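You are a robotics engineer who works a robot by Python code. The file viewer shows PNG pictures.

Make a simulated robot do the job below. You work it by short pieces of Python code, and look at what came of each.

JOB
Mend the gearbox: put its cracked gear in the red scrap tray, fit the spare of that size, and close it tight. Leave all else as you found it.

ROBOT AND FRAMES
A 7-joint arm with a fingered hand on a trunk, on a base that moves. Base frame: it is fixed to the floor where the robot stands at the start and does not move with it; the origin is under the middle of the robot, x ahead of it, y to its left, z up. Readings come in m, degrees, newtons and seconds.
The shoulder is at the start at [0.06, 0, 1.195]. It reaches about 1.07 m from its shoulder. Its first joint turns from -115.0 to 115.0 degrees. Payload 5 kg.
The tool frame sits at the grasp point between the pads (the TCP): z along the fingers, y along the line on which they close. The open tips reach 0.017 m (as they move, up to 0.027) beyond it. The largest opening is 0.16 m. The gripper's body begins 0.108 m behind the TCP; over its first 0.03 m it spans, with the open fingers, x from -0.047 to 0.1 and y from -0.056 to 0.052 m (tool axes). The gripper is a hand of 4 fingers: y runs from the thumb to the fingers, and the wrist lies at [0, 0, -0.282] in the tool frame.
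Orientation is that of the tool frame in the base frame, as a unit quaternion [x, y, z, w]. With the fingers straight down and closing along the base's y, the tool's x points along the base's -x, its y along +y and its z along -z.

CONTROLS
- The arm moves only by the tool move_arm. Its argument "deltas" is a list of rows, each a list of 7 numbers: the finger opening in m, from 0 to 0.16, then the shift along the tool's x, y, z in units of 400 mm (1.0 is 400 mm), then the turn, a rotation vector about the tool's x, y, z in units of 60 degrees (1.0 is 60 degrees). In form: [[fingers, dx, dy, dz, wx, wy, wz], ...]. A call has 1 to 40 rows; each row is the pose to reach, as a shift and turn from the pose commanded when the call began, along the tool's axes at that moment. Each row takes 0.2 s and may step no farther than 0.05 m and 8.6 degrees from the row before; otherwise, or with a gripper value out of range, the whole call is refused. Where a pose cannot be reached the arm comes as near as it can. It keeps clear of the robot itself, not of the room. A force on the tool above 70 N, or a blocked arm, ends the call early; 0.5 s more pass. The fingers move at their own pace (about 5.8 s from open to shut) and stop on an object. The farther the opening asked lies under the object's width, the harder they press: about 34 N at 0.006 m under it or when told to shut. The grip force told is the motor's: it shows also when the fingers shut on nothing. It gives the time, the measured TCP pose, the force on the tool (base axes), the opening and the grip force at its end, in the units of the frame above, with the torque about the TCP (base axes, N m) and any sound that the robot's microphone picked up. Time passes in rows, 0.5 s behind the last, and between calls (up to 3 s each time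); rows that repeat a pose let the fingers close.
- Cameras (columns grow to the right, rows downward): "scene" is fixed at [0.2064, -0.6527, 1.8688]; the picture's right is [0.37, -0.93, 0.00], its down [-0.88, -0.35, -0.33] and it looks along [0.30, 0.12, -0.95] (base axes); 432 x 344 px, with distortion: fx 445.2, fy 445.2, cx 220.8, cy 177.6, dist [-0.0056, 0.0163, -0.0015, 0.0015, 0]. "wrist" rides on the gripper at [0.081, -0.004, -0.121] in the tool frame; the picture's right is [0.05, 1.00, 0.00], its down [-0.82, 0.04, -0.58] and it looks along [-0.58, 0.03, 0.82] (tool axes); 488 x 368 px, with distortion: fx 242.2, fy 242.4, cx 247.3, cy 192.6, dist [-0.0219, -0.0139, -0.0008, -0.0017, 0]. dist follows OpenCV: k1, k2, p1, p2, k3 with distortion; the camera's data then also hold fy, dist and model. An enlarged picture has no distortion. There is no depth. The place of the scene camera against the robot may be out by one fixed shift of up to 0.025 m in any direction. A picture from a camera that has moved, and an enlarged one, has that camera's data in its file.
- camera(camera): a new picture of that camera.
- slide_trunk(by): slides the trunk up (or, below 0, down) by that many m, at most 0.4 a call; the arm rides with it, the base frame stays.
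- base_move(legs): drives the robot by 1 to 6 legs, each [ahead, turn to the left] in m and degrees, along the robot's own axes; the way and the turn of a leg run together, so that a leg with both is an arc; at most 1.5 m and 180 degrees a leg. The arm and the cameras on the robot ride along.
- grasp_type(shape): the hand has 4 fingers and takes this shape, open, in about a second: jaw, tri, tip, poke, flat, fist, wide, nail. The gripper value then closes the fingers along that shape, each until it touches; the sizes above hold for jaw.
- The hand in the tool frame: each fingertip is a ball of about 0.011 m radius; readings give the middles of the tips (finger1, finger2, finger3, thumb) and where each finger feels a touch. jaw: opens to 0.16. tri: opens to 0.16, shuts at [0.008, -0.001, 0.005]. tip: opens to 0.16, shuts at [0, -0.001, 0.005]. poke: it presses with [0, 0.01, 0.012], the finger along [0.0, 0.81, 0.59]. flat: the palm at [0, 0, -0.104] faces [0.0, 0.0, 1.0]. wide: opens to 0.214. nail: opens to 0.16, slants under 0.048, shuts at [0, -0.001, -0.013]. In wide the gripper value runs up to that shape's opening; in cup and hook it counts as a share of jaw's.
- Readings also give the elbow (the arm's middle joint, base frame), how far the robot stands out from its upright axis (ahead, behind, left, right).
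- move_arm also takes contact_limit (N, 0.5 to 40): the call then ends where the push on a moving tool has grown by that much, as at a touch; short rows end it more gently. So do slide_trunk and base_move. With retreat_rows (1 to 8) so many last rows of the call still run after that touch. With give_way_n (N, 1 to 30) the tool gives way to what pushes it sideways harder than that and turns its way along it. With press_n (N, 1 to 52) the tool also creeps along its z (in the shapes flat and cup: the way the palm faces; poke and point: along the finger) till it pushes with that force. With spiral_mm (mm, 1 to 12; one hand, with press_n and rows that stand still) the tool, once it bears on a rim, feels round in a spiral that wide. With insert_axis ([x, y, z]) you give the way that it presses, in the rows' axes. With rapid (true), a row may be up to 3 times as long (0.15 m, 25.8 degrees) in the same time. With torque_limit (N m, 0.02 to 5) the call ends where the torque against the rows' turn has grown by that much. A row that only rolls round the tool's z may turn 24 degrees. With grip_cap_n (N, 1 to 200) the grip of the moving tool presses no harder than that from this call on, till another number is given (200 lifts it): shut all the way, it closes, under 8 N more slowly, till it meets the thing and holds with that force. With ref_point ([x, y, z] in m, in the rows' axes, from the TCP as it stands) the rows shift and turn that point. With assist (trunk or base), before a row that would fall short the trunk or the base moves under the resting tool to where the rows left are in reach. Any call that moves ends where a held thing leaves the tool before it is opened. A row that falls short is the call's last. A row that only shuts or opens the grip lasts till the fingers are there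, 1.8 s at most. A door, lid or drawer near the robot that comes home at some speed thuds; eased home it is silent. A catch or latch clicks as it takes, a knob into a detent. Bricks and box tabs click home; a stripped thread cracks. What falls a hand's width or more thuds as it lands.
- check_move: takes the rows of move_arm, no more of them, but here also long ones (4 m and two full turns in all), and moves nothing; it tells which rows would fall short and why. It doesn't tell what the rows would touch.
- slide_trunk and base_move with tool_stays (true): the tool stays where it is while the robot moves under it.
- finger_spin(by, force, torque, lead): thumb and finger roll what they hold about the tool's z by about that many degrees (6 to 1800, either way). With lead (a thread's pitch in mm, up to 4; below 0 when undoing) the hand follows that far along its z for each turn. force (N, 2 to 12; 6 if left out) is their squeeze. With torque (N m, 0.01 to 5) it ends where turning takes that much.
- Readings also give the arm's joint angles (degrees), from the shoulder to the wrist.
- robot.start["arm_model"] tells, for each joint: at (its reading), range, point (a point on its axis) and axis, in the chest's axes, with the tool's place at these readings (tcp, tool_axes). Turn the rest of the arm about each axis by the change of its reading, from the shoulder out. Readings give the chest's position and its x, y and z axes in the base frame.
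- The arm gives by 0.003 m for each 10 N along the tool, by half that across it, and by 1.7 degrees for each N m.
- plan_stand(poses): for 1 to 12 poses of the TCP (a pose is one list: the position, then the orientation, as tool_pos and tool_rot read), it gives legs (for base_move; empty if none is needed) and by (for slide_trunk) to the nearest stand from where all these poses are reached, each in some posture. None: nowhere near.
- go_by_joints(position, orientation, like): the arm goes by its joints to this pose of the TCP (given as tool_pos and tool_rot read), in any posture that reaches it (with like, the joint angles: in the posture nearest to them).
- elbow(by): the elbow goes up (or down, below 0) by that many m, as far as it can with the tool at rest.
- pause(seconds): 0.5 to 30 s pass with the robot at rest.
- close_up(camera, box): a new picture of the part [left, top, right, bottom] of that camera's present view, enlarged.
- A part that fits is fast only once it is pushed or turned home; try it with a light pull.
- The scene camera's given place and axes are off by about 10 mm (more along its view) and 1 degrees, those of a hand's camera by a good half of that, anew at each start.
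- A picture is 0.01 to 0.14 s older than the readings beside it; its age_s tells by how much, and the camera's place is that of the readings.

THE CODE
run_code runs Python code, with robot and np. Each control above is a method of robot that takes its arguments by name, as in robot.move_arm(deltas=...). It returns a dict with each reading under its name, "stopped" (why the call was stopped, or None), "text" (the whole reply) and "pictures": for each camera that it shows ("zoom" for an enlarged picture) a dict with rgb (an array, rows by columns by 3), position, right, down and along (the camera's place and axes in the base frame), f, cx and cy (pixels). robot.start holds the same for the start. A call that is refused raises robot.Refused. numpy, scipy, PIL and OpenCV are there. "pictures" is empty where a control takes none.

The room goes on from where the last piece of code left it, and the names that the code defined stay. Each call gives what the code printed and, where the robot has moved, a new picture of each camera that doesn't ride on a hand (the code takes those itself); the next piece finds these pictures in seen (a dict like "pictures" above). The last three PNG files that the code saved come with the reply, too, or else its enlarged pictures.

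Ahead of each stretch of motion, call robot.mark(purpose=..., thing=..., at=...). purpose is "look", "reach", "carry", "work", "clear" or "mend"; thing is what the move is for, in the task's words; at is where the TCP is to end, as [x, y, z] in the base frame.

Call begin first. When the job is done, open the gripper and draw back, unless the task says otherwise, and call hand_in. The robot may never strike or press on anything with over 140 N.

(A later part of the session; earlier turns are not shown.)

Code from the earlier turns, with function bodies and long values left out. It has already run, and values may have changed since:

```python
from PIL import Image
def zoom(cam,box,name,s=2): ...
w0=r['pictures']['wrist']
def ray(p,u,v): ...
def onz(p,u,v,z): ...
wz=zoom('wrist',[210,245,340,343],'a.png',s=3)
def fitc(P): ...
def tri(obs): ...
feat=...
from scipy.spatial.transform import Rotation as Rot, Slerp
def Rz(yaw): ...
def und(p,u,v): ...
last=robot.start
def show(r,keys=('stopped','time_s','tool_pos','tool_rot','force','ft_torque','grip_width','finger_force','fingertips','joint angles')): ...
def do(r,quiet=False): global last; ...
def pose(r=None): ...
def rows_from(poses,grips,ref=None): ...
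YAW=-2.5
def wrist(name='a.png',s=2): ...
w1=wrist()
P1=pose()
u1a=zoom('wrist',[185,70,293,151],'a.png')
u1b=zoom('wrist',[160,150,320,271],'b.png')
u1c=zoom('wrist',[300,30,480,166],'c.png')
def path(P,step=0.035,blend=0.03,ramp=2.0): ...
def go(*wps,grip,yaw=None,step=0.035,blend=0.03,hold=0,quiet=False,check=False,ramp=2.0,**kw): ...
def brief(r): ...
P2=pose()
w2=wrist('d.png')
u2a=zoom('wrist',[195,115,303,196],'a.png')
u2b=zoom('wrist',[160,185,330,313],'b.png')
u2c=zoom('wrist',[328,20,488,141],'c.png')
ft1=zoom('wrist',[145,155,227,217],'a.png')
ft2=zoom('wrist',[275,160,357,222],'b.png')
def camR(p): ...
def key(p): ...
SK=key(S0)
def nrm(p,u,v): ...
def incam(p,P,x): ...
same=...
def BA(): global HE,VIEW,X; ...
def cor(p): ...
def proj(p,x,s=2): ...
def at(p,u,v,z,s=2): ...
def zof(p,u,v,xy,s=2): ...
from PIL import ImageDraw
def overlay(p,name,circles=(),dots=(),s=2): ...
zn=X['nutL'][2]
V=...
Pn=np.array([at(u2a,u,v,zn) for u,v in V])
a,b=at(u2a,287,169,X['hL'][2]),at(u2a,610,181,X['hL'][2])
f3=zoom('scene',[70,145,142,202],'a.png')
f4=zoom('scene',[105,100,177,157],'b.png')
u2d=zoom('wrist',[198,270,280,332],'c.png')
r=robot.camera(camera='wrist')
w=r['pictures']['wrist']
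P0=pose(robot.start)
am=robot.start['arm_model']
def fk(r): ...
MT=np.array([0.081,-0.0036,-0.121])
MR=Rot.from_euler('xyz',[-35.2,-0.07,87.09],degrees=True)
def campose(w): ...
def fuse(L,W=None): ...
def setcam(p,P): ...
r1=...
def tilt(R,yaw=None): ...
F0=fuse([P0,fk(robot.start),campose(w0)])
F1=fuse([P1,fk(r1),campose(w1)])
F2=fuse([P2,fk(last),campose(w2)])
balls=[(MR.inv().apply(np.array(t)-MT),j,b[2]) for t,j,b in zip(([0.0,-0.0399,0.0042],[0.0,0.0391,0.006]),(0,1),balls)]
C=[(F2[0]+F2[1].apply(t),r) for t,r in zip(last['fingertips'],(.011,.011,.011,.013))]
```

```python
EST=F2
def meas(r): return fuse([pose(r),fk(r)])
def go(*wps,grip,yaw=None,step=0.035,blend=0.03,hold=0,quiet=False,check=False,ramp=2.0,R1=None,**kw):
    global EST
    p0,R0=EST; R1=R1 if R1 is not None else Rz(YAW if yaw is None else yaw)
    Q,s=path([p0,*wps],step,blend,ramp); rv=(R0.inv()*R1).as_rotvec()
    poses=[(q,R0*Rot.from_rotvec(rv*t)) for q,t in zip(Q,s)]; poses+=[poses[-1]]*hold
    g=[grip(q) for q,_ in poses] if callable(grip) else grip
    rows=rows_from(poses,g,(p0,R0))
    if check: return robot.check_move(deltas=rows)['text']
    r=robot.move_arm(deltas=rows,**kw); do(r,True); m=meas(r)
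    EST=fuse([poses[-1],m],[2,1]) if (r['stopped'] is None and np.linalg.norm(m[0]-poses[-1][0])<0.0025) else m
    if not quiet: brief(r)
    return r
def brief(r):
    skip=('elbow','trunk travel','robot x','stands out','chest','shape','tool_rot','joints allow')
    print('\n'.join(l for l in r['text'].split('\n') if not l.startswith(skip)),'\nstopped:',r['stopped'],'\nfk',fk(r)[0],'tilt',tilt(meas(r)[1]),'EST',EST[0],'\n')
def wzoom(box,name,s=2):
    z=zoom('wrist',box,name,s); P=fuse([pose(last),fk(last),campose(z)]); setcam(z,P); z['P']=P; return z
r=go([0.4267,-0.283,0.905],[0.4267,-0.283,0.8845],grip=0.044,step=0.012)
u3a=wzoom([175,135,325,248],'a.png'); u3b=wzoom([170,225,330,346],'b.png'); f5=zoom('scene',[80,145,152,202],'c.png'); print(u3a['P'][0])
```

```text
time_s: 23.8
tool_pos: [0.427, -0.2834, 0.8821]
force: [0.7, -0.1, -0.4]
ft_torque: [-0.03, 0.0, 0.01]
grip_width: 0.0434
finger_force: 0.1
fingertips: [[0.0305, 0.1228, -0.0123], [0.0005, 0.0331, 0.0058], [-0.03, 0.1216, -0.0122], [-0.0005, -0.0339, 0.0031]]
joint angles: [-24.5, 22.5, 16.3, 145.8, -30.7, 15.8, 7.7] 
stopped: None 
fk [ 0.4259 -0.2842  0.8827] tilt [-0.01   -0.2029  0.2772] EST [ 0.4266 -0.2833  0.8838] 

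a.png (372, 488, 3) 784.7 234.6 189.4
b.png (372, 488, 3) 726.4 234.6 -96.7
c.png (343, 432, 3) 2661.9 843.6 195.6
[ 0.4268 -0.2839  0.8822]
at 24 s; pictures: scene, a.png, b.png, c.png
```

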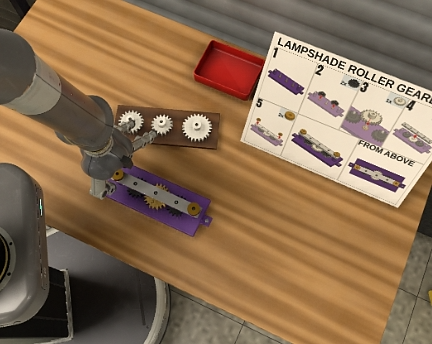

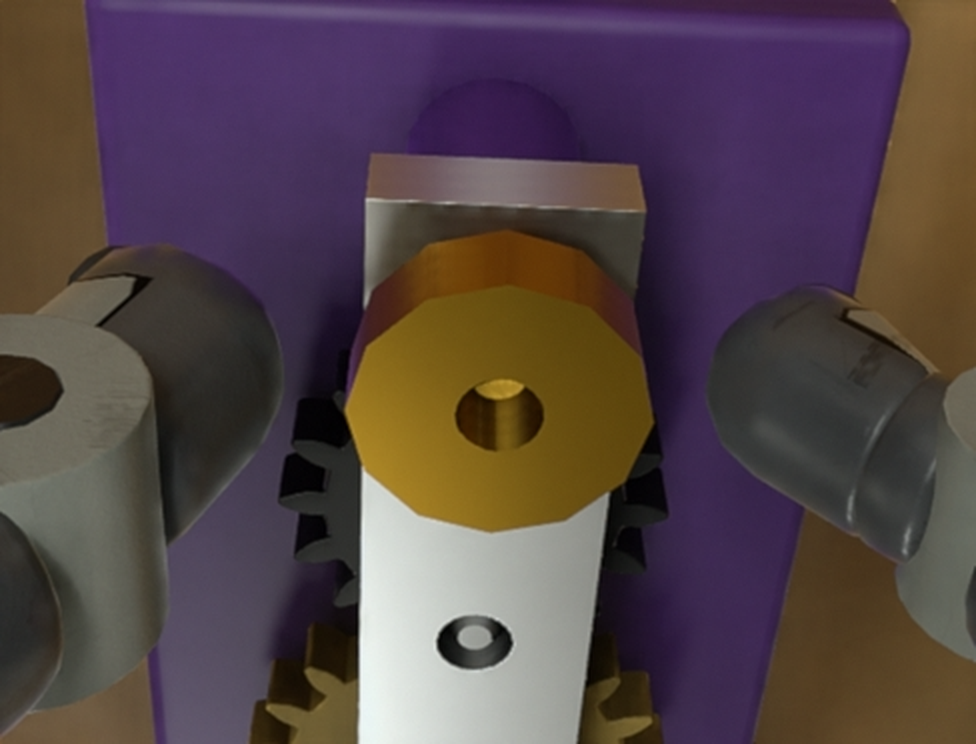

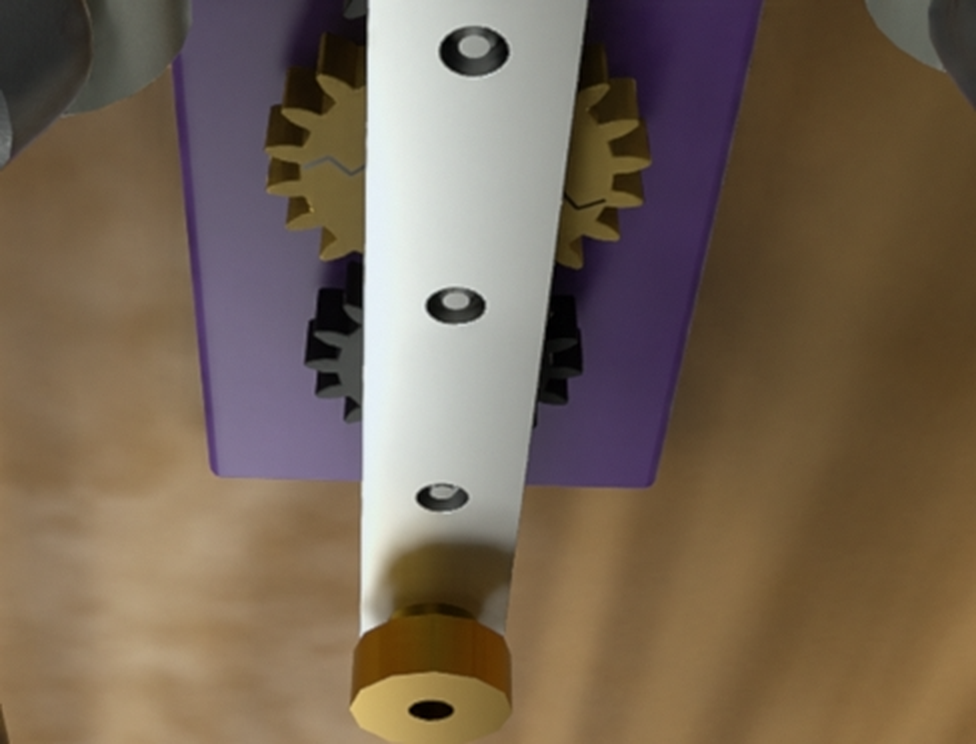

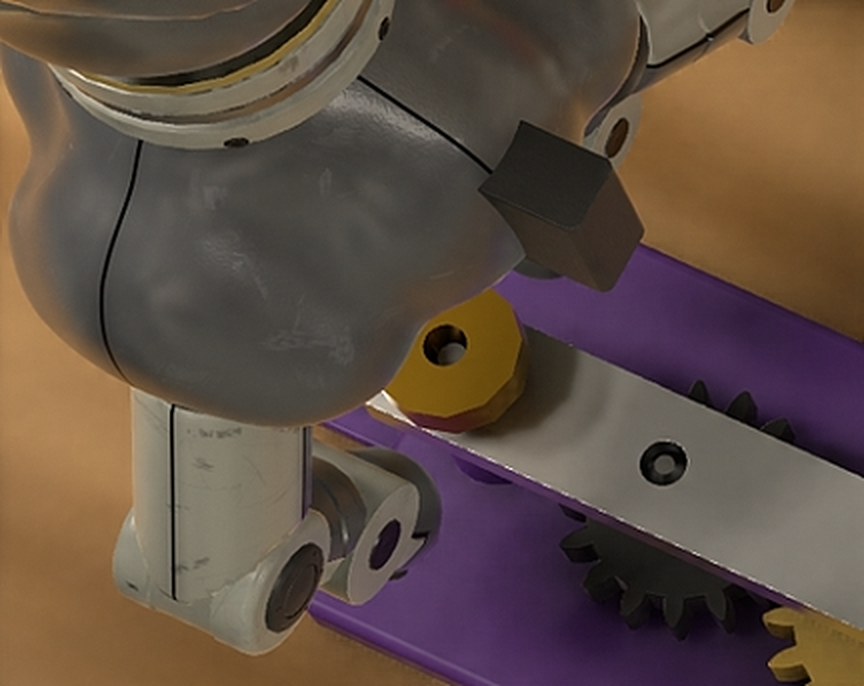

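```python
new={'nutL':(u3a,499.5/2,415/2),'nutR':(u3b,431/2,710/2),'hL':(u3b,474.5/2,51/2),'hM':(u3b,456/2,305.5/2),'hR':(u3b,442/2,497.5/2)}
for k,o in new.items(): feat[k].append(o)
BA(); F3=u3a['P']
C=[(F3[0]+F3[1].apply(t),r) for t,r in zip(([0,0.0331,0.006],[0,-0.0339,0.004]),(.011,.013))]
overlay(f5,'a.png',C); overlay(u3a,'b.png',C)
print(F3[1].inv().apply(X['nutL']-F3[0]))
```

```text
cost 18.145552058685478 80 HE [-0.0022 -0.007  -0.0075] [-0.0137 -0.1979  0.0457] [0.0006 0.0004 0.0016] radii [0.0001 0.    ]
[-0.1052 -0.4673  1.2108] [-0.0001 -0.     -0.    ] [-0.0042  0.0305  0.0244]
[ 0.2064 -0.6527  1.8688] [-0.0129  0.0148 -0.0017] [-0.216  -0.2581  0.5777]
[ 0.4259 -0.2028  1.0031] [-0.0003 -0.      0.0001] [-0.061   0.0587 -0.0091]
[ 0.4327 -0.2069  1.0454] [ 0.0002 -0.0001  0.0003] [-0.0158 -0.0569 -0.0081]
[ 0.4385 -0.1993  1.1245] [ 0.0001  0.0001 -0.0003] [ 0.0312 -0.0059 -0.0081]
nutL [ 0.4269 -0.2833  0.8834] [0.0005 0.0008 0.0013]
nutR [ 0.4187 -0.4825  0.8833] [0.0007 0.0007 0.0013]
hL [ 0.4251 -0.3288  0.8684] [0.0005 0.0007 0.0013]
hM [ 0.4228 -0.383   0.8683] [0.0006 0.0007 0.0013]
hR [ 0.4206 -0.437   0.8684] [0.0006 0.0007 0.0013]
sp20 [ 0.579  -0.2348  0.8515] [0.0009 0.001  0.0016]
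sp17 [ 0.6027 -0.3111  0.8514] [0.0009 0.001  0.0015]
sp24 [ 0.6294 -0.397   0.8514] [0.0011 0.001  0.0016]
boltR [ 0.4172 -0.5147  0.8252] [0.0008 0.0008 0.0014]
plateNR [ 0.3692 -0.4998  0.8287] [0.001  0.0009 0.0017]
plateNL [ 0.3792 -0.2632  0.8287] [0.0009 0.0011 0.0017]
boardNL [ 0.5184 -0.2071  0.8266] [0.0009 0.001  0.0018]
boardNR [ 0.5986 -0.4634  0.8266] [0.0014 0.0011 0.0018]
boardFL [ 0.613  -0.1779  0.8266] [0.0013 0.0014 0.0018]
boardFR [ 0.6928 -0.4343  0.8266] [0.0016 0.0013 0.0018]
[ 0.0006  0.     -0.0012]
at 24 s; pictures: a.png, b.png
```

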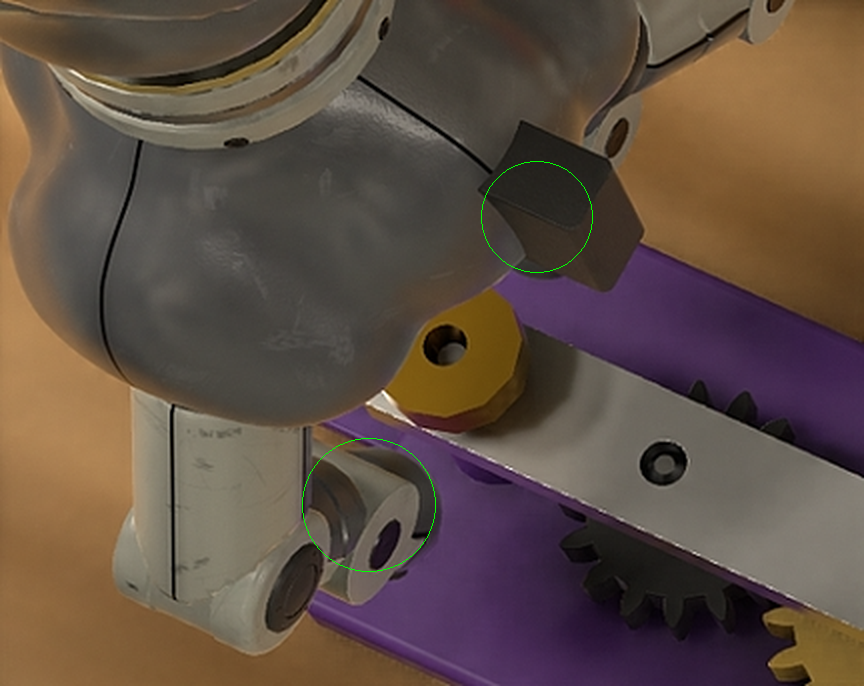

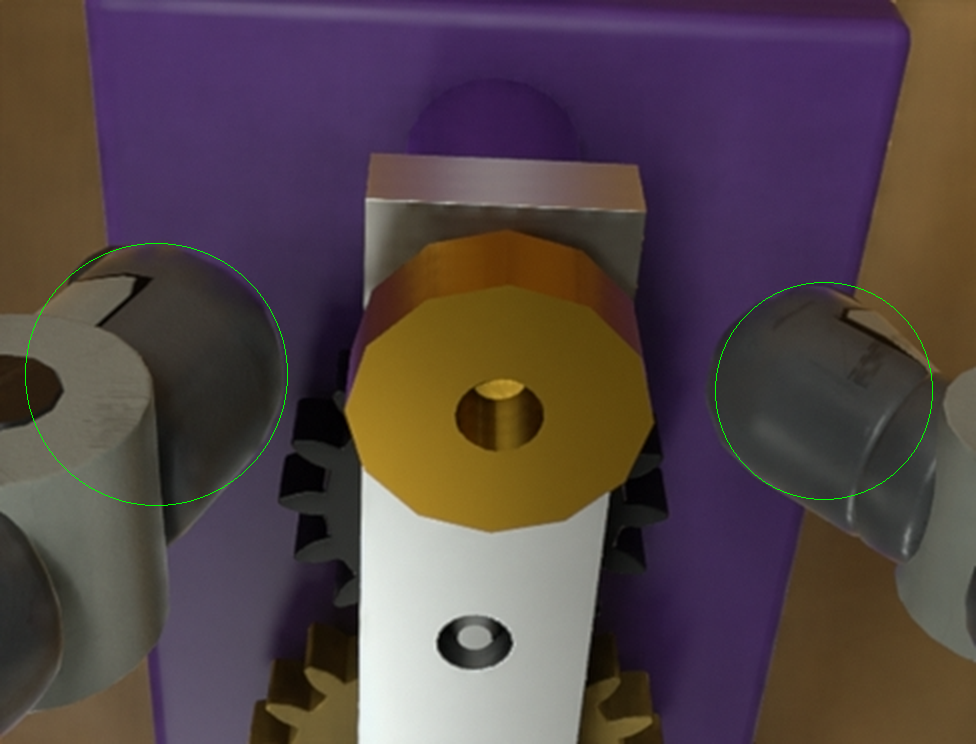

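```python
EST=fuse([EST,F3],[1,2])
r=go([0.4268,-0.2827,0.8842],grip=0.034)
robot.mark(purpose='work',thing='left thumb nut (unscrew)',at=[0.4268,-0.2827,0.892])
r=do(robot.finger_spin(by=-360,force=8,lead=-2),True); brief(r)
u4=wzoom([175,135,325,248],'a.png'); f6=zoom('scene',[80,145,152,202],'c.png'); print(u4['P'][0])
```

```text
time_s: 24.6
tool_pos: [0.4273, -0.2829, 0.8834]
force: [1.9, -0.1, -0.7]
ft_torque: [-0.04, -0.03, 0.0]
grip_width: 0.0325
finger_force: 0.0
fingertips: [[0.0297, 0.1179, -0.0094], [-0.0001, 0.0205, 0.0037], [-0.0297, 0.1208, -0.0115], [0.0001, -0.0254, 0.0016]]
touch: [-, [0.0006, 0.0137, 0.0046], -, [0.0002, -0.0148, 0.0023]]
joint angles: [-23.8, 22.5, 16.9, 145.7, -30.1, 16.3, 7.1] 
stopped: None 
fk [ 0.4276 -0.2827  0.884 ] tilt [ 0.2061 -0.0789 -0.1165] EST [ 0.427  -0.2827  0.884 ] 

time_s: 96.2
tool_pos: [0.4149, -0.29, 0.8908]
force: [0.0, -0.2, -1.0]
mean force: [-0.08, -0.44, 0.6]
ft_torque: [0.03, 0.02, 0.0]
grip_width: 0.0603
finger_force: 0.0
fingertips: [[0.0302, 0.1234, -0.0143], [-0.0003, 0.04, 0.0066], [-0.0298, 0.1239, -0.0138], [-0.0001, -0.0431, 0.0046]]
joint angles: [-6.0, 25.5, 34.0, 143.5, -43.0, 27.7, -60.6]
fingers rolled: -304.0
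strokes: 9 
stopped: None 
fk [ 0.4165 -0.2891  0.891 ] tilt [ 4.1964  2.9182 71.8206] EST [ 0.427  -0.2827  0.884 ] 

a.png (372, 488, 3) 784.7 234.6 189.4
c.png (343, 432, 3) 2661.9 843.6 195.6
[ 0.4155 -0.2898  0.8903]
at 96 s; pictures: scene, a.png, c.png
```

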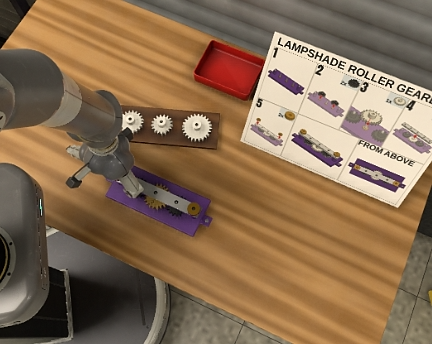

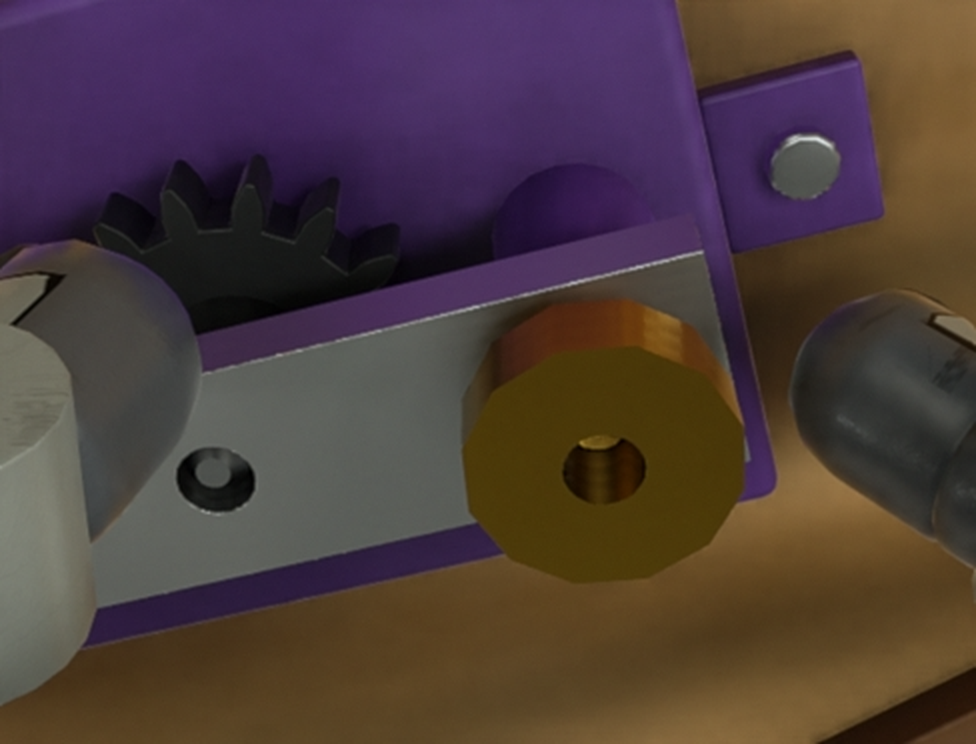

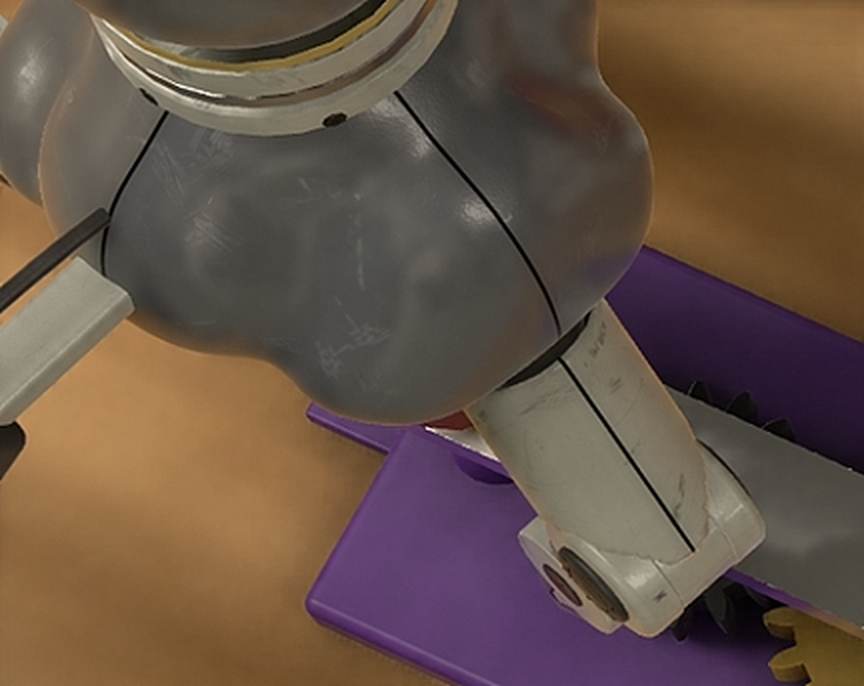

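```python
print(last['text']); print([k for k in last])
feat['hL'].append((u4,216/2,480/2))
print(proj(u4,X['hL']),proj(u4,X['nutL']))
BA()
print('nut top',zof(u4,604,469,X['nutL']), at(u4,604,469,zof(u4,604,469,X['nutL'])))
w4=wrist('a.png')
```

```text
time_s: 96.2
tool_pos: [0.4149, -0.29, 0.8908]
tool_rot: [0.179, 0.983, 0.006, -0.042]
force: [0.0, -0.2, -1.0]
mean force: [-0.08, -0.44, 0.6]
ft_torque: [0.03, 0.02, 0.0]
grip_width: 0.0603
finger_force: 0.0
shape: tip
fingertips: [[0.0302, 0.1234, -0.0143], [-0.0003, 0.04, 0.0066], [-0.0298, 0.1239, -0.0138], [-0.0001, -0.0431, 0.0046]]
joint angles: [-6.0, 25.5, 34.0, 143.5, -43.0, 27.7, -60.6]
elbow: [0.2753, -0.3405, 1.5292]
trunk travel left (down, up): [-0.804, 0.186]
robot x, y, heading: [0.1003, -0.15, -56.5]
stands out: [0.372, 0.302, 0.345, 0.345]
chest position: [0.1015, -0.1497, 1.1955]
chest axes: [[0.5556, -0.8314, 0.0], [0.8314, 0.5556, -0.0001], [0.0001, 0.0, 1.0]]
fingers rolled: -304.0
strokes: 9
['stopped', 'text', 'time_s', 'tool_pos', 'tool_rot', 'force', 'mean force', 'ft_torque', 'grip_width', 'finger_force', 'shape', 'fingertips', 'joint angles', 'elbow', 'trunk travel left (down, up)', 'robot x, y, heading', 'stands out', 'chest position', 'chest axes', 'fingers rolled', 'strokes', 'pictures']
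[196.5346 469.2095] [585.4994 451.5642]
cost 23.82918657559771 82 HE [-0.0025 -0.007  -0.0097] [-0.051  -0.1167  0.0193] [0.0006 0.0004 0.0013] radii [-0.0001 -0.0003]
[-0.1052 -0.4673  1.2108] [ 0.0001  0.     -0.    ] [-0.0214 -0.0035  0.0474]
[ 0.2064 -0.6527  1.8688] [-0.0121  0.014   0.0018] [-0.1631 -0.2397  0.685 ]
[ 0.3482 -0.2682  1.0177] [-0.0004 -0.0004 -0.0001] [-0.0748  0.1134 -0.0884]
[ 0.4259 -0.2028  1.0031] [-0.0001  0.      0.0001] [-0.0444  0.0235  0.0136]
[ 0.4327 -0.2069  1.0454] [ 0.0003 -0.      0.0003] [-0.001 -0.098  0.013]
[ 0.4385 -0.1993  1.1245] [ 0.0002  0.0003 -0.0002] [ 0.0405 -0.0352  0.0121]
nutL [ 0.4271 -0.2821  0.8852] [0.0005 0.0006 0.0011]
nutR [ 0.4193 -0.4816  0.8851] [0.0006 0.0006 0.0011]
hL [ 0.4254 -0.3276  0.8702] [0.0005 0.0005 0.001 ]
hM [ 0.4232 -0.3819  0.8701] [0.0005 0.0005 0.001 ]
hR [ 0.4211 -0.4361  0.8701] [0.0006 0.0006 0.0011]
sp20 [ 0.5793 -0.2333  0.8536] [0.0009 0.0008 0.0013]
sp17 [ 0.6032 -0.3096  0.8535] [0.0009 0.0008 0.0013]
sp24 [ 0.63   -0.3957  0.8535] [0.001  0.0008 0.0013]
boltR [ 0.4178 -0.5139  0.8269] [0.0008 0.0007 0.0012]
plateNR [ 0.3696 -0.499   0.8304] [0.0009 0.0008 0.0015]
plateNL [ 0.3793 -0.262   0.8304] [0.0009 0.0009 0.0015]
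boardNL [ 0.5186 -0.2057  0.8288] [0.0009 0.0008 0.0015]
boardNR [ 0.5992 -0.4623  0.8287] [0.0013 0.001  0.0015]
boardFL [ 0.6132 -0.1762  0.8288] [0.0013 0.0011 0.0015]
boardFR [ 0.6935 -0.4329  0.8288] [0.0016 0.0011 0.0015]
nut top 0.8863346017583684 [ 0.4271 -0.2823  0.8863]
at 96 s; pictures: a.png
```

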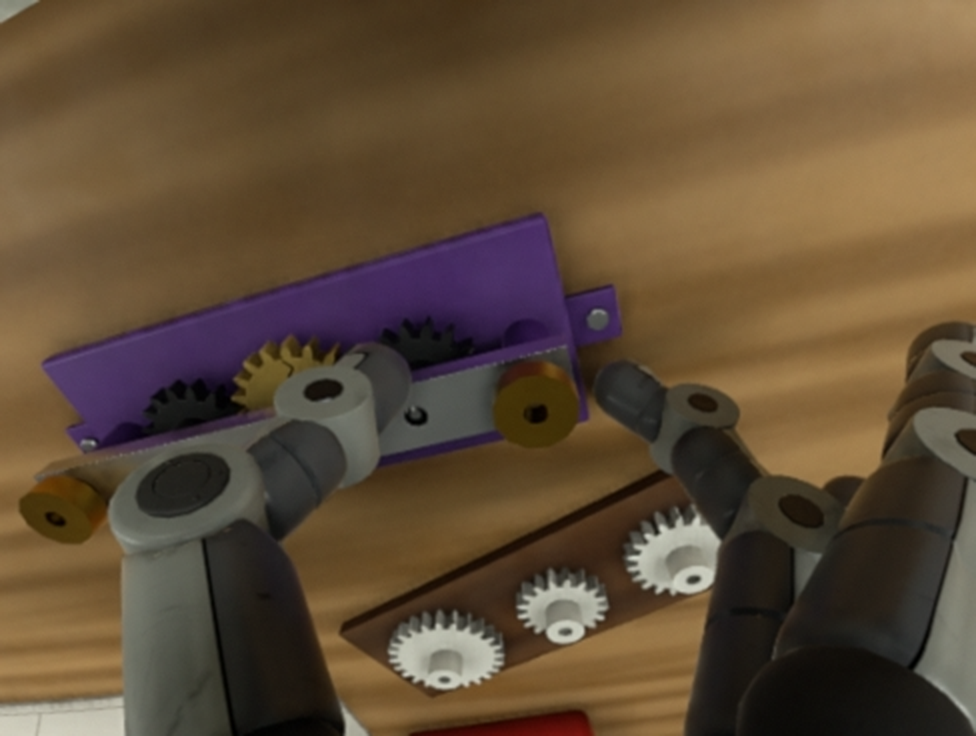

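```python
EST=u4['P']
def run(poses,grips,quiet=False,trust=2,**kw):
    """poses: list of (pos,yaw_deg or Rotation)"""
    global EST
    p0,R0=EST; rows=[]; prev=np.zeros(3)
    if np.isscalar(grips): grips=[grips]*len(poses)
    for (p,R),g in zip(poses,grips):
        rv=(R0.inv()*R).as_rotvec(); n=np.linalg.norm(rv)
        if n>1e-6:
            alt=rv*(n-2*np.pi)/n
            if np.linalg.norm(alt-prev)<np.linalg.norm(rv-prev): rv=alt
        prev=rv; rows.append([float(g),*(R0.inv().apply(np.array(p)-p0)/0.4).tolist(),*(np.degrees(rv)/60).tolist()])
    r=robot.move_arm(deltas=rows,**kw); do(r,True); m=meas(r); tgt=(np.array(poses[-1][0]),poses[-1][1])
    EST=fuse([tgt,m],[trust,1]) if (r['stopped'] is None and np.linalg.norm(m[0]-tgt[0])<0.003) else m
    if not quiet: brief(r)
    return r
def yawof(R): y=R.as_matrix()[:,1]; return np.degrees(np.arctan2(y[1],y[0]))
def brief(r):
    skip=('elbow','trunk travel','robot x','stands out','chest axes','shape','tool_rot')
    m=meas(r); y=yawof(m[1])
    print('; '.join(l for l in r['text'].split('\n') if not l.startswith(skip)),'\nstopped:',r['stopped'],'| meas',m[0],'yaw %.1f'%y,'tilt',tilt(m[1],y)[:2],'EST',EST[0],'\n')
def ease(total,mx=22,ramp=1):
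    N=1
    while True:
        w=np.minimum(1,np.minimum(np.arange(1,N+1),np.arange(N,0,-1))/(ramp+1))
        if abs(total)/w.sum()<=mx: return np.cumsum(w)/w.sum()
        N+=1
def rollrows(dyaw,grip,up=0,mx=22): return [[grip,0,0,-up*s/0.4,0,0,-dyaw*s/60] for s in ease(dyaw,mx)]
def raw(rows,quiet=False,trust=2,**kw):
    global EST
    p0,R0=EST; r=robot.move_arm(deltas=[[float(x) for x in row] for row in rows],**kw); do(r,True); m=meas(r)
    tgt=(p0+R0.apply(np.array(rows[-1][1:4])*0.4),R0*Rot.from_rotvec(np.radians(np.array(rows[-1][4:])*60)))
    EST=fuse([tgt,m],[trust,1]) if (r['stopped'] is None and np.linalg.norm(m[0]-tgt[0])<0.004) else m
    if not quiet: brief(r)
    return r
NL=np.array([0.4271,-0.2822]); NR=np.array([0.4193,-0.4816])
robot.mark(purpose='mend',thing='left thumb nut (centre the pinch on it again)',at=[*NL,0.890])
r=go([*NL,0.8905],grip=0.052,yaw=62,step=0.006)
print(robot.check_move(deltas=rollrows(-212,0.046))['text'])
print(robot.check_move(deltas=rollrows(-212,0.046)+[[0.03,0,0,0,0,0,(212-300*s)/60] for s in ease(300)])['text'])
```

```text
time_s: 97.7; tool_pos: [0.426, -0.283, 0.8885]; force: [-0.1, -0.3, 1.6]; ft_torque: [-0.09, 0.02, -0.01]; grip_width: 0.0519; finger_force: 0.1; fingertips: [[0.03, 0.1237, -0.0151], [-0.0006, 0.0365, 0.0059], [-0.0292, 0.1257, -0.0151], [0.0006, -0.0389, 0.0045]]; touch: [-, -, -, [-0.0063, -0.0445, 0.0191]]; joint angles: [-12.9, 23.0, 28.8, 145.9, -44.0, 20.2, -46.1]; joints allow a turn about the tool's z of: [330.0, -140.0]; chest position: [0.1014, -0.1498, 1.1955] 
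stopped: None | meas [ 0.4263 -0.2822  0.8895] yaw 62.0 tilt [0.0708 0.0804] EST [ 0.4268 -0.2822  0.8902] 

every row is in reach
fingertips at the last pose, as now bent (base frame): [[0.334, -0.37, 0.905], [0.394, -0.301, 0.884], [0.303, -0.318, 0.905], [0.46, -0.263, 0.886]]
every row is in reach
fingertips at the last pose, as now bent (base frame): [[0.304, -0.246, 0.905], [0.394, -0.264, 0.884], [0.333, -0.194, 0.905], [0.46, -0.302, 0.886]]
at 98 s; pictures: scene
```

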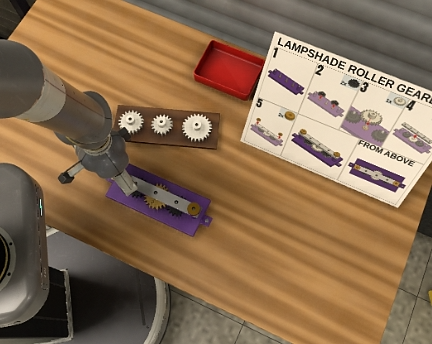

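```python
EST=meas(last)
robot.mark(purpose='work',thing='left thumb nut (unscrew)',at=[*NL,0.897])
def rollto(p,dyaw,grip,first=True,mx=22,tail=()):
    """shift to p and level the tool in a first small row, then pure rolls"""
    p0,R0=EST; d=R0.inv().apply(np.array(p)-p0)/0.4; y0=yawof(R0)
    a=np.sign(dyaw)*min(5,abs(dyaw))
    rows=[[grip,*d,0,0,-a/60]]+[[grip,*d,0,0,-(a+(dyaw-a)*s)/60] for s in ease(dyaw-a,mx)]
    return rows
r=raw(rollto([*NL,0.8925],-212,0.046))
u5=wzoom([175,135,325,248],'a.png'); print(u5['P'][0],proj(u5,[*NL,0.8863]))
```

```text
time_s: 100.6; tool_pos: [0.4261, -0.2818, 0.8908]; force: [-0.3, 0.7, 0.3]; ft_torque: [0.0, -0.01, 0.01]; grip_width: 0.0451; finger_force: 0.0; fingertips: [[0.0301, 0.1235, -0.0138], [-0.0003, 0.0324, 0.0058], [-0.0302, 0.1228, -0.0141], [0.0003, -0.0355, 0.0043]]; joint angles: [-60.5, 20.9, -20.6, 146.0, 22.7, 18.4, 104.2]; joints allow a turn about the tool's z of: [120.0, -360.0]; chest position: [0.1014, -0.1495, 1.1955] 
stopped: None | meas [ 0.4267 -0.2813  0.8923] yaw -150.3 tilt [-0.0183 -0.1779] EST [ 0.427  -0.2819  0.8924] 

a.png (372, 488, 3) 784.7 234.6 189.4
[ 0.4268 -0.2814  0.8925] [495.5755 369.9871]
at 101 s; pictures: scene, a.png
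```

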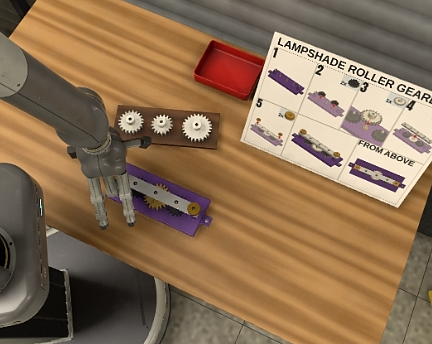

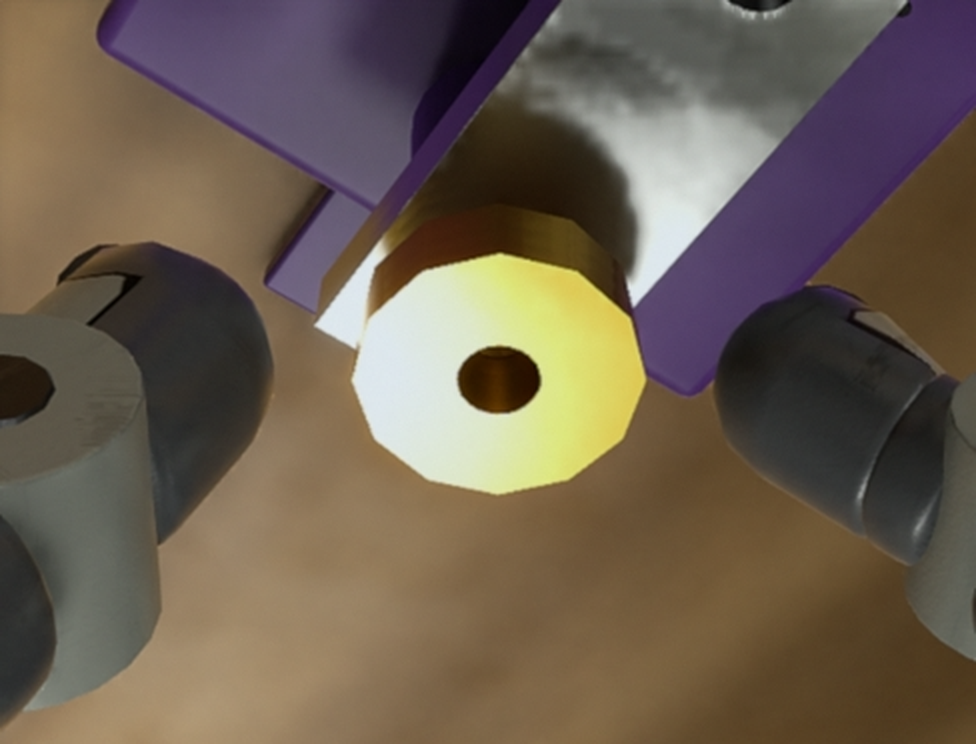

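```python
feat['barNL']=[(u2a,287/2,169/2),(u3a,366/2,198/2),(u4,702/2,253/2),(u1a,361/2,404/2)]
feat['barFL']=[(u2a,610/2,181/2),(u3a,645/2,211/2),(u1a,599/2,415/2),(u5,315/2,325/2)]
feat['nutL1']=[(u4,604/2,469/2),(u5,499/2,379/2)]
same+=[('barNL','hL'),('barFL','hL')]
BA()
```

```text
cost 31.374491559950044 95 HE [-0.0024 -0.0069 -0.0103] [-0.0467 -0.1318 -0.0082] [0.0005 0.0004 0.001 ] radii [-0.0002 -0.0003]
[-0.1052 -0.4673  1.2108] [ 0.0001  0.     -0.    ] [ 0.005  -0.0079  0.0444]
[ 0.2064 -0.6527  1.8688] [-0.0119  0.0134  0.0025] [-0.1285 -0.2206  0.6931]
[ 0.3482 -0.2682  1.0177] [-0.0005 -0.0003 -0.0001] [-0.0941  0.1211  0.0016]
[ 0.4259 -0.2028  1.0031] [-0.0001  0.      0.0002] [-0.0222  0.0257 -0.0177]
[ 0.4327 -0.2069  1.0454] [ 0.0003 -0.      0.0003] [-0.0089 -0.0945 -0.0161]
[ 0.4385 -0.1993  1.1245] [ 0.0001  0.0003 -0.0003] [ 0.0249 -0.0414  0.0029]
[ 0.4699 -0.3499  1.0136] [ 0.0001 -0.     -0.0001] [-0.0284 -0.0211 -0.0119]
nutL [ 0.4271 -0.2819  0.8856] [0.0003 0.0004 0.0008]
nutR [ 0.4192 -0.4815  0.8855] [0.0006 0.0005 0.0008]
hL [ 0.4253 -0.3274  0.8706] [0.0004 0.0004 0.0008]
hM [ 0.4231 -0.3817  0.8705] [0.0004 0.0004 0.0008]
hR [ 0.421  -0.436   0.8705] [0.0005 0.0005 0.0008]
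sp20 [ 0.5792 -0.2331  0.854 ] [0.0007 0.0006 0.001 ]
sp17 [ 0.6031 -0.3094  0.854 ] [0.0007 0.0006 0.001 ]
sp24 [ 0.6299 -0.3955  0.854 ] [0.0009 0.0007 0.0011]
boltR [ 0.4177 -0.5138  0.8273] [0.0008 0.0006 0.001 ]
plateNR [ 0.3695 -0.4989  0.8308] [0.0009 0.0007 0.0014]
plateNL [ 0.3792 -0.2617  0.8308] [0.0008 0.0008 0.0014]
boardNL [ 0.5185 -0.2054  0.8292] [0.0007 0.0006 0.0013]
boardNR [ 0.5992 -0.4621  0.8292] [0.0013 0.0009 0.0013]
boardFL [ 0.6131 -0.1759  0.8292] [0.0012 0.001  0.0013]
boardFR [ 0.6934 -0.4328  0.8292] [0.0015 0.001  0.0013]
barNL [ 0.4138 -0.2664  0.8707] [0.0004 0.0004 0.0008]
barFL [ 0.4416 -0.2675  0.8706] [0.0004 0.0004 0.0008]
nutL1 [ 0.4267 -0.282   0.887 ] [0.0004 0.0004 0.0008]
at 101 s; pictures: none, as the robot has not moved
```

```python
NL=np.array([0.427,-0.2819])
r=go([*NL,0.890],grip=0.026,yaw=-150.3,hold=3,grip_cap_n=10)
u6=wzoom([175,135,325,248],'a.png'); print(u6['P'][0])
```

```text
time_s: 101.9; tool_pos: [0.4275, -0.2818, 0.8894]; force: [-1.7, -0.9, -0.1]; mean force: [-0.28, -0.2, 0.06]; ft_torque: [-0.03, 0.05, -0.01]; grip_width: 0.0297; finger_force: 9.9; fingertips: [[0.0305, 0.1182, -0.0096], [0.0001, 0.0247, 0.0048], [-0.0304, 0.1144, -0.0065], [0.0003, -0.0249, 0.0023]]; touch: [-, [0.0008, 0.0156, 0.0048], -, [-0.0004, -0.0137, 0.0028]]; joint angles: [-60.1, 21.5, -20.0, 145.8, 23.2, 18.0, 103.9]; joints allow a turn about the tool's z of: [120.0, -360.0]; chest position: [0.1015, -0.1498, 1.1955] 
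stopped: None | meas [ 0.4279 -0.2812  0.8901] yaw -150.2 tilt [-0.0443 -0.0517] EST [ 0.4273 -0.2817  0.89  ] 

a.png (372, 488, 3) 784.7 234.6 189.4
[ 0.4278 -0.2812  0.8901]
at 102 s; pictures: scene, a.png
```

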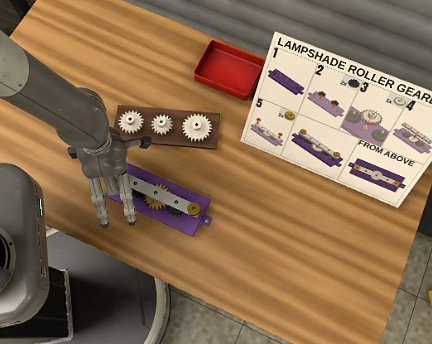

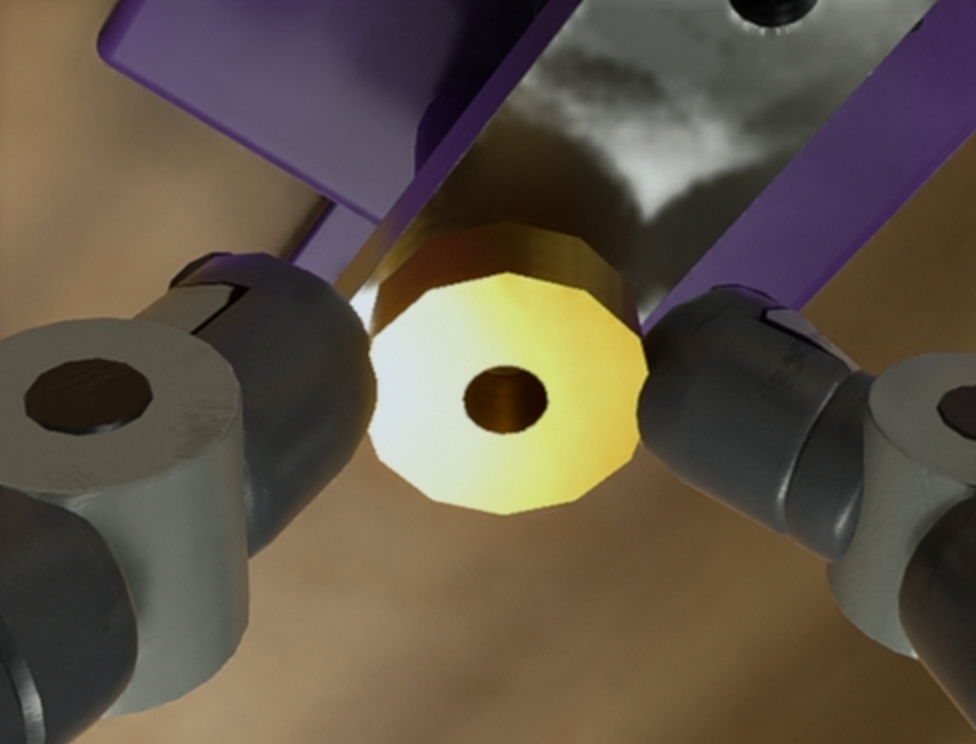

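```python
rows=rollrows(300,0.026,up=0.0016,mx=18); rows+= [rows[-1]]*2
try:
    r=raw(rows,torque_limit=0.5)
except robot.Refused as e: print(e)
u7=wzoom([175,135,325,248],'a.png'); print(u7['P'][0])
```

```text
time_s: 106.1; tool_pos: [0.4247, -0.281, 0.8931]; force: [0.2, -2.8, -0.5]; mean force: [0.01, -1.76, -1.29]; ft_torque: [0.01, -0.01, -0.02]; grip_width: 0.0268; finger_force: 5.5; fingertips: [[0.0302, 0.1088, -0.0014], [0.0, 0.023, 0.0058], [-0.0293, 0.0953, 0.004], [-0.0005, -0.0263, 0.0044]]; touch: [-, [0.0014, 0.0149, 0.0066], -, [-0.0003, -0.0159, 0.0035]]; joint angles: [3.6, 27.9, 46.5, 145.9, -63.3, 28.0, -120.0]; joints allow a turn about the tool's z of: [360.0, -60.0]; chest position: [0.1016, -0.1499, 1.1955] 
stopped: None | meas [ 0.4262 -0.2811  0.8932] yaw 149.8 tilt [-0.0597  0.0474] EST [ 0.4269 -0.2815  0.8922] 

a.png (372, 488, 3) 784.7 234.6 189.4
[ 0.4263 -0.2814  0.8925]
at 106 s; pictures: scene, a.png
```

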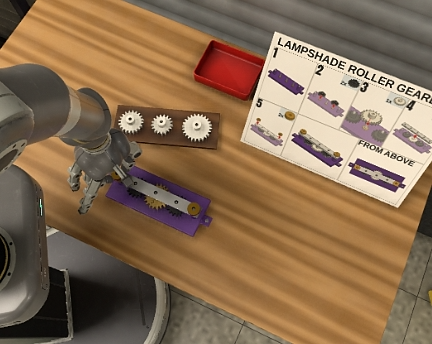

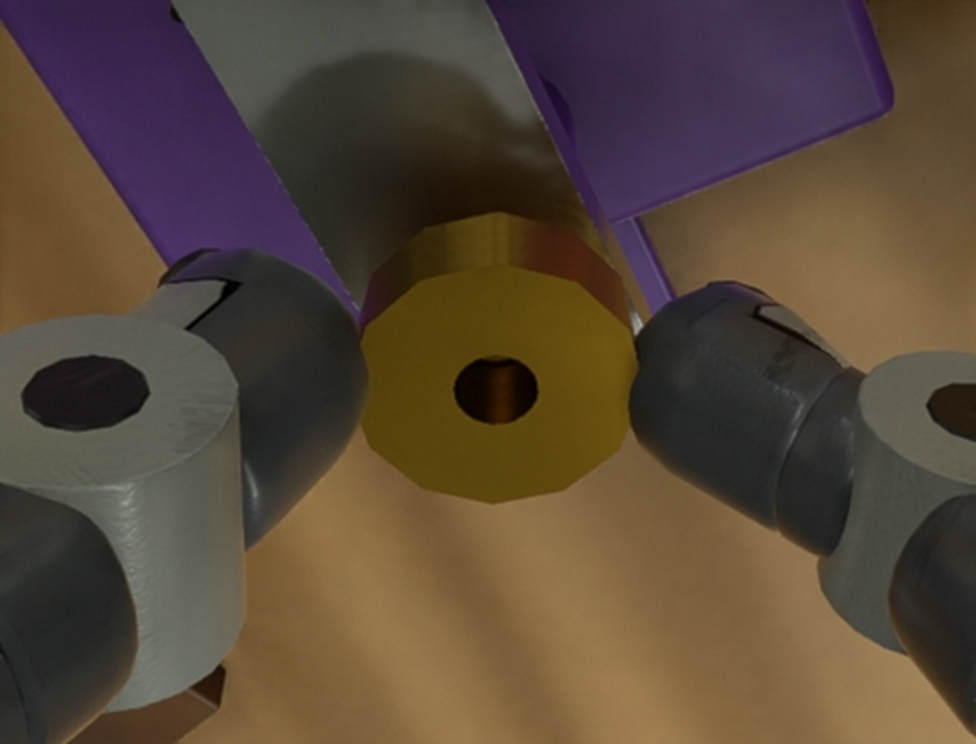

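```python
print('nut top',zof(u7,496,389,NL))
def stroke(xy,z,y_back,dyaw,up,g_open=0.042,g=0.024,mx=20,torque_limit=0.5,cap=10,quiet=False):
    """open, wind back to yaw y_back at height z, pinch, and turn by dyaw"""
    p0,R0=EST; y0=yawof(R0); back=y_back-y0
    rows=[[g_open,0,0,0,0,0,0]]
    d=R0.inv().apply(np.array([*xy,z])-p0)/0.4
    for s in ease(back,23): rows.append([g_open,d[0]*s,d[1]*s,d[2]*s*s if d[2]>0 else d[2]*min(1,4*s),0,0,-back*s/60])
    rows+=[[g,*rows[-1][1:]]]*2
    r=raw(rows,quiet=quiet,grip_cap_n=cap)
    if r['stopped']: return r
    rows=rollrows(dyaw,g,up=up,mx=mx); rows+=[rows[-1]]*2
    return raw(rows,torque_limit=torque_limit)
r=stroke(NL,0.8902,-165,330,0.003)
u8=wzoom([175,135,325,248],'a.png'); print(u8['P'][0])
```

```text
nut top 0.8888258776836983
time_s: 112.2; tool_pos: [0.4282, -0.2838, 0.8883]; force: [-1.0, -0.5, 0.3]; mean force: [-1.62, -0.37, 0.38]; ft_torque: [-0.01, 0.04, 0.0]; grip_width: 0.0268; finger_force: 10.2; fingertips: [[0.0299, 0.1043, 0.0002], [0.0, 0.023, 0.0058], [-0.0304, 0.1052, 0.0008], [0.0, -0.0248, 0.0031]]; touch: [-, [-0.0008, 0.0157, 0.0058], -, [0.0005, -0.0141, 0.003]]; joint angles: [-62.4, 22.0, -22.9, 145.6, 27.3, 18.9, 114.0]; joints allow a turn about the tool's z of: [110.0, -360.0]; chest position: [0.1014, -0.1497, 1.1953] 
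stopped: None | meas [ 0.4286 -0.283   0.8895] yaw -165.0 tilt [0.2119 0.0239] EST [ 0.4275 -0.2823  0.89  ] 

time_s: 116.4; tool_pos: [0.428, -0.2823, 0.8926]; force: [-3.1, 0.1, -4.1]; mean force: [-2.76, 0.03, -4.92]; ft_torque: [0.04, -0.03, -0.07]; grip_width: 0.0261; finger_force: 9.5; fingertips: [[0.0301, 0.0938, 0.0038], [0.0, 0.023, 0.0058], [-0.0298, 0.0939, 0.0039], [-0.0006, -0.0238, 0.0027]]; touch: [-, [0.0005, 0.0153, 0.0061], -, [0.0011, -0.0133, 0.0029]]; joint angles: [6.1, 29.5, 49.3, 145.6, -66.2, 30.2, -134.2]; joints allow a turn about the tool's z of: [360.0, -40.0]; chest position: [0.1014, -0.1498, 1.1953] 
stopped: None | meas [ 0.4282 -0.2818  0.8928] yaw 165.3 tilt [-0.0505  0.1475] EST [ 0.4277 -0.2821  0.8929] 

a.png (372, 488, 3) 784.7 234.6 189.4
[ 0.4279 -0.2817  0.8923]
at 116 s; pictures: scene, a.png
```

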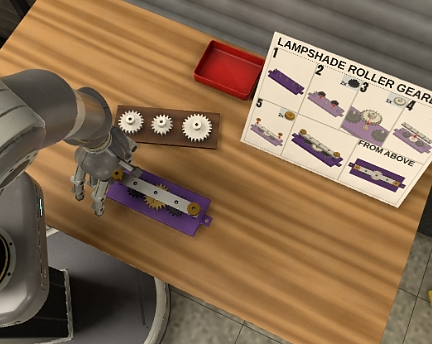

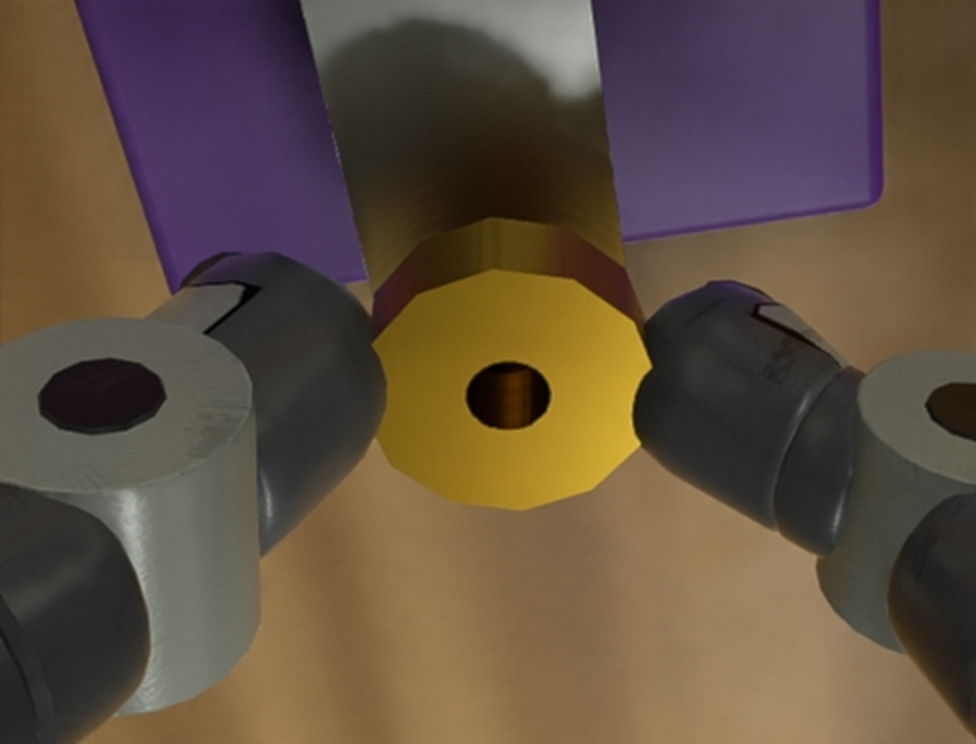

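```python
print('nut top',zof(u8,509,396,NL))
r=stroke(NL,0.8915,-165,330,0.0028)
u9=wzoom([175,135,325,248],'a.png'); print(u9['P'][0])
```

```text
nut top 0.8901163686185803
time_s: 123.5; tool_pos: [0.4256, -0.2829, 0.8917]; force: [-1.1, -0.5, -0.2]; mean force: [-1.44, -0.54, -0.19]; ft_torque: [-0.02, 0.07, 0.04]; grip_width: 0.0268; finger_force: 10.0; fingertips: [[0.03, 0.1066, -0.0012], [0.0, 0.023, 0.0058], [-0.0297, 0.1091, -0.0017], [0.0001, -0.0246, 0.0031]]; touch: [-, [-0.0009, 0.0156, 0.0057], -, [0.0008, -0.0145, 0.0031]]; joint angles: [-63.5, 21.7, -24.0, 145.8, 27.0, 19.3, 114.4]; joints allow a turn about the tool's z of: [100.0, -360.0]; chest position: [0.1015, -0.1497, 1.1953] 
stopped: None | meas [ 0.4265 -0.2825  0.8921] yaw -165.2 tilt [ 0.0513 -0.0473] EST [ 0.4268 -0.2821  0.8917] 

time_s: 127.8; tool_pos: [0.4263, -0.2825, 0.8954]; force: [-1.7, 2.4, -6.0]; mean force: [-2.08, 2.53, -5.77]; ft_torque: [0.04, 0.01, 0.0]; grip_width: 0.0257; finger_force: 10.0; fingertips: [[0.0299, 0.094, 0.005], [-0.0003, 0.022, 0.0059], [-0.0301, 0.0946, 0.0044], [-0.0004, -0.0244, 0.0031]]; touch: [-, [-0.0005, 0.0147, 0.0062], -, [0.0011, -0.0137, 0.0041]]; joint angles: [6.8, 29.0, 49.7, 145.8, -65.0, 29.9, -135.2]; joints allow a turn about the tool's z of: [360.0, -40.0]; chest position: [0.1016, -0.1495, 1.1952] 
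stopped: None | meas [ 0.427  -0.2818  0.8952] yaw 165.1 tilt [0.1796 0.033 ] EST [ 0.4269 -0.282   0.8947] 

a.png (372, 488, 3) 784.7 234.6 189.4
[ 0.4269 -0.2826  0.8945]
at 128 s; pictures: scene, a.png
```

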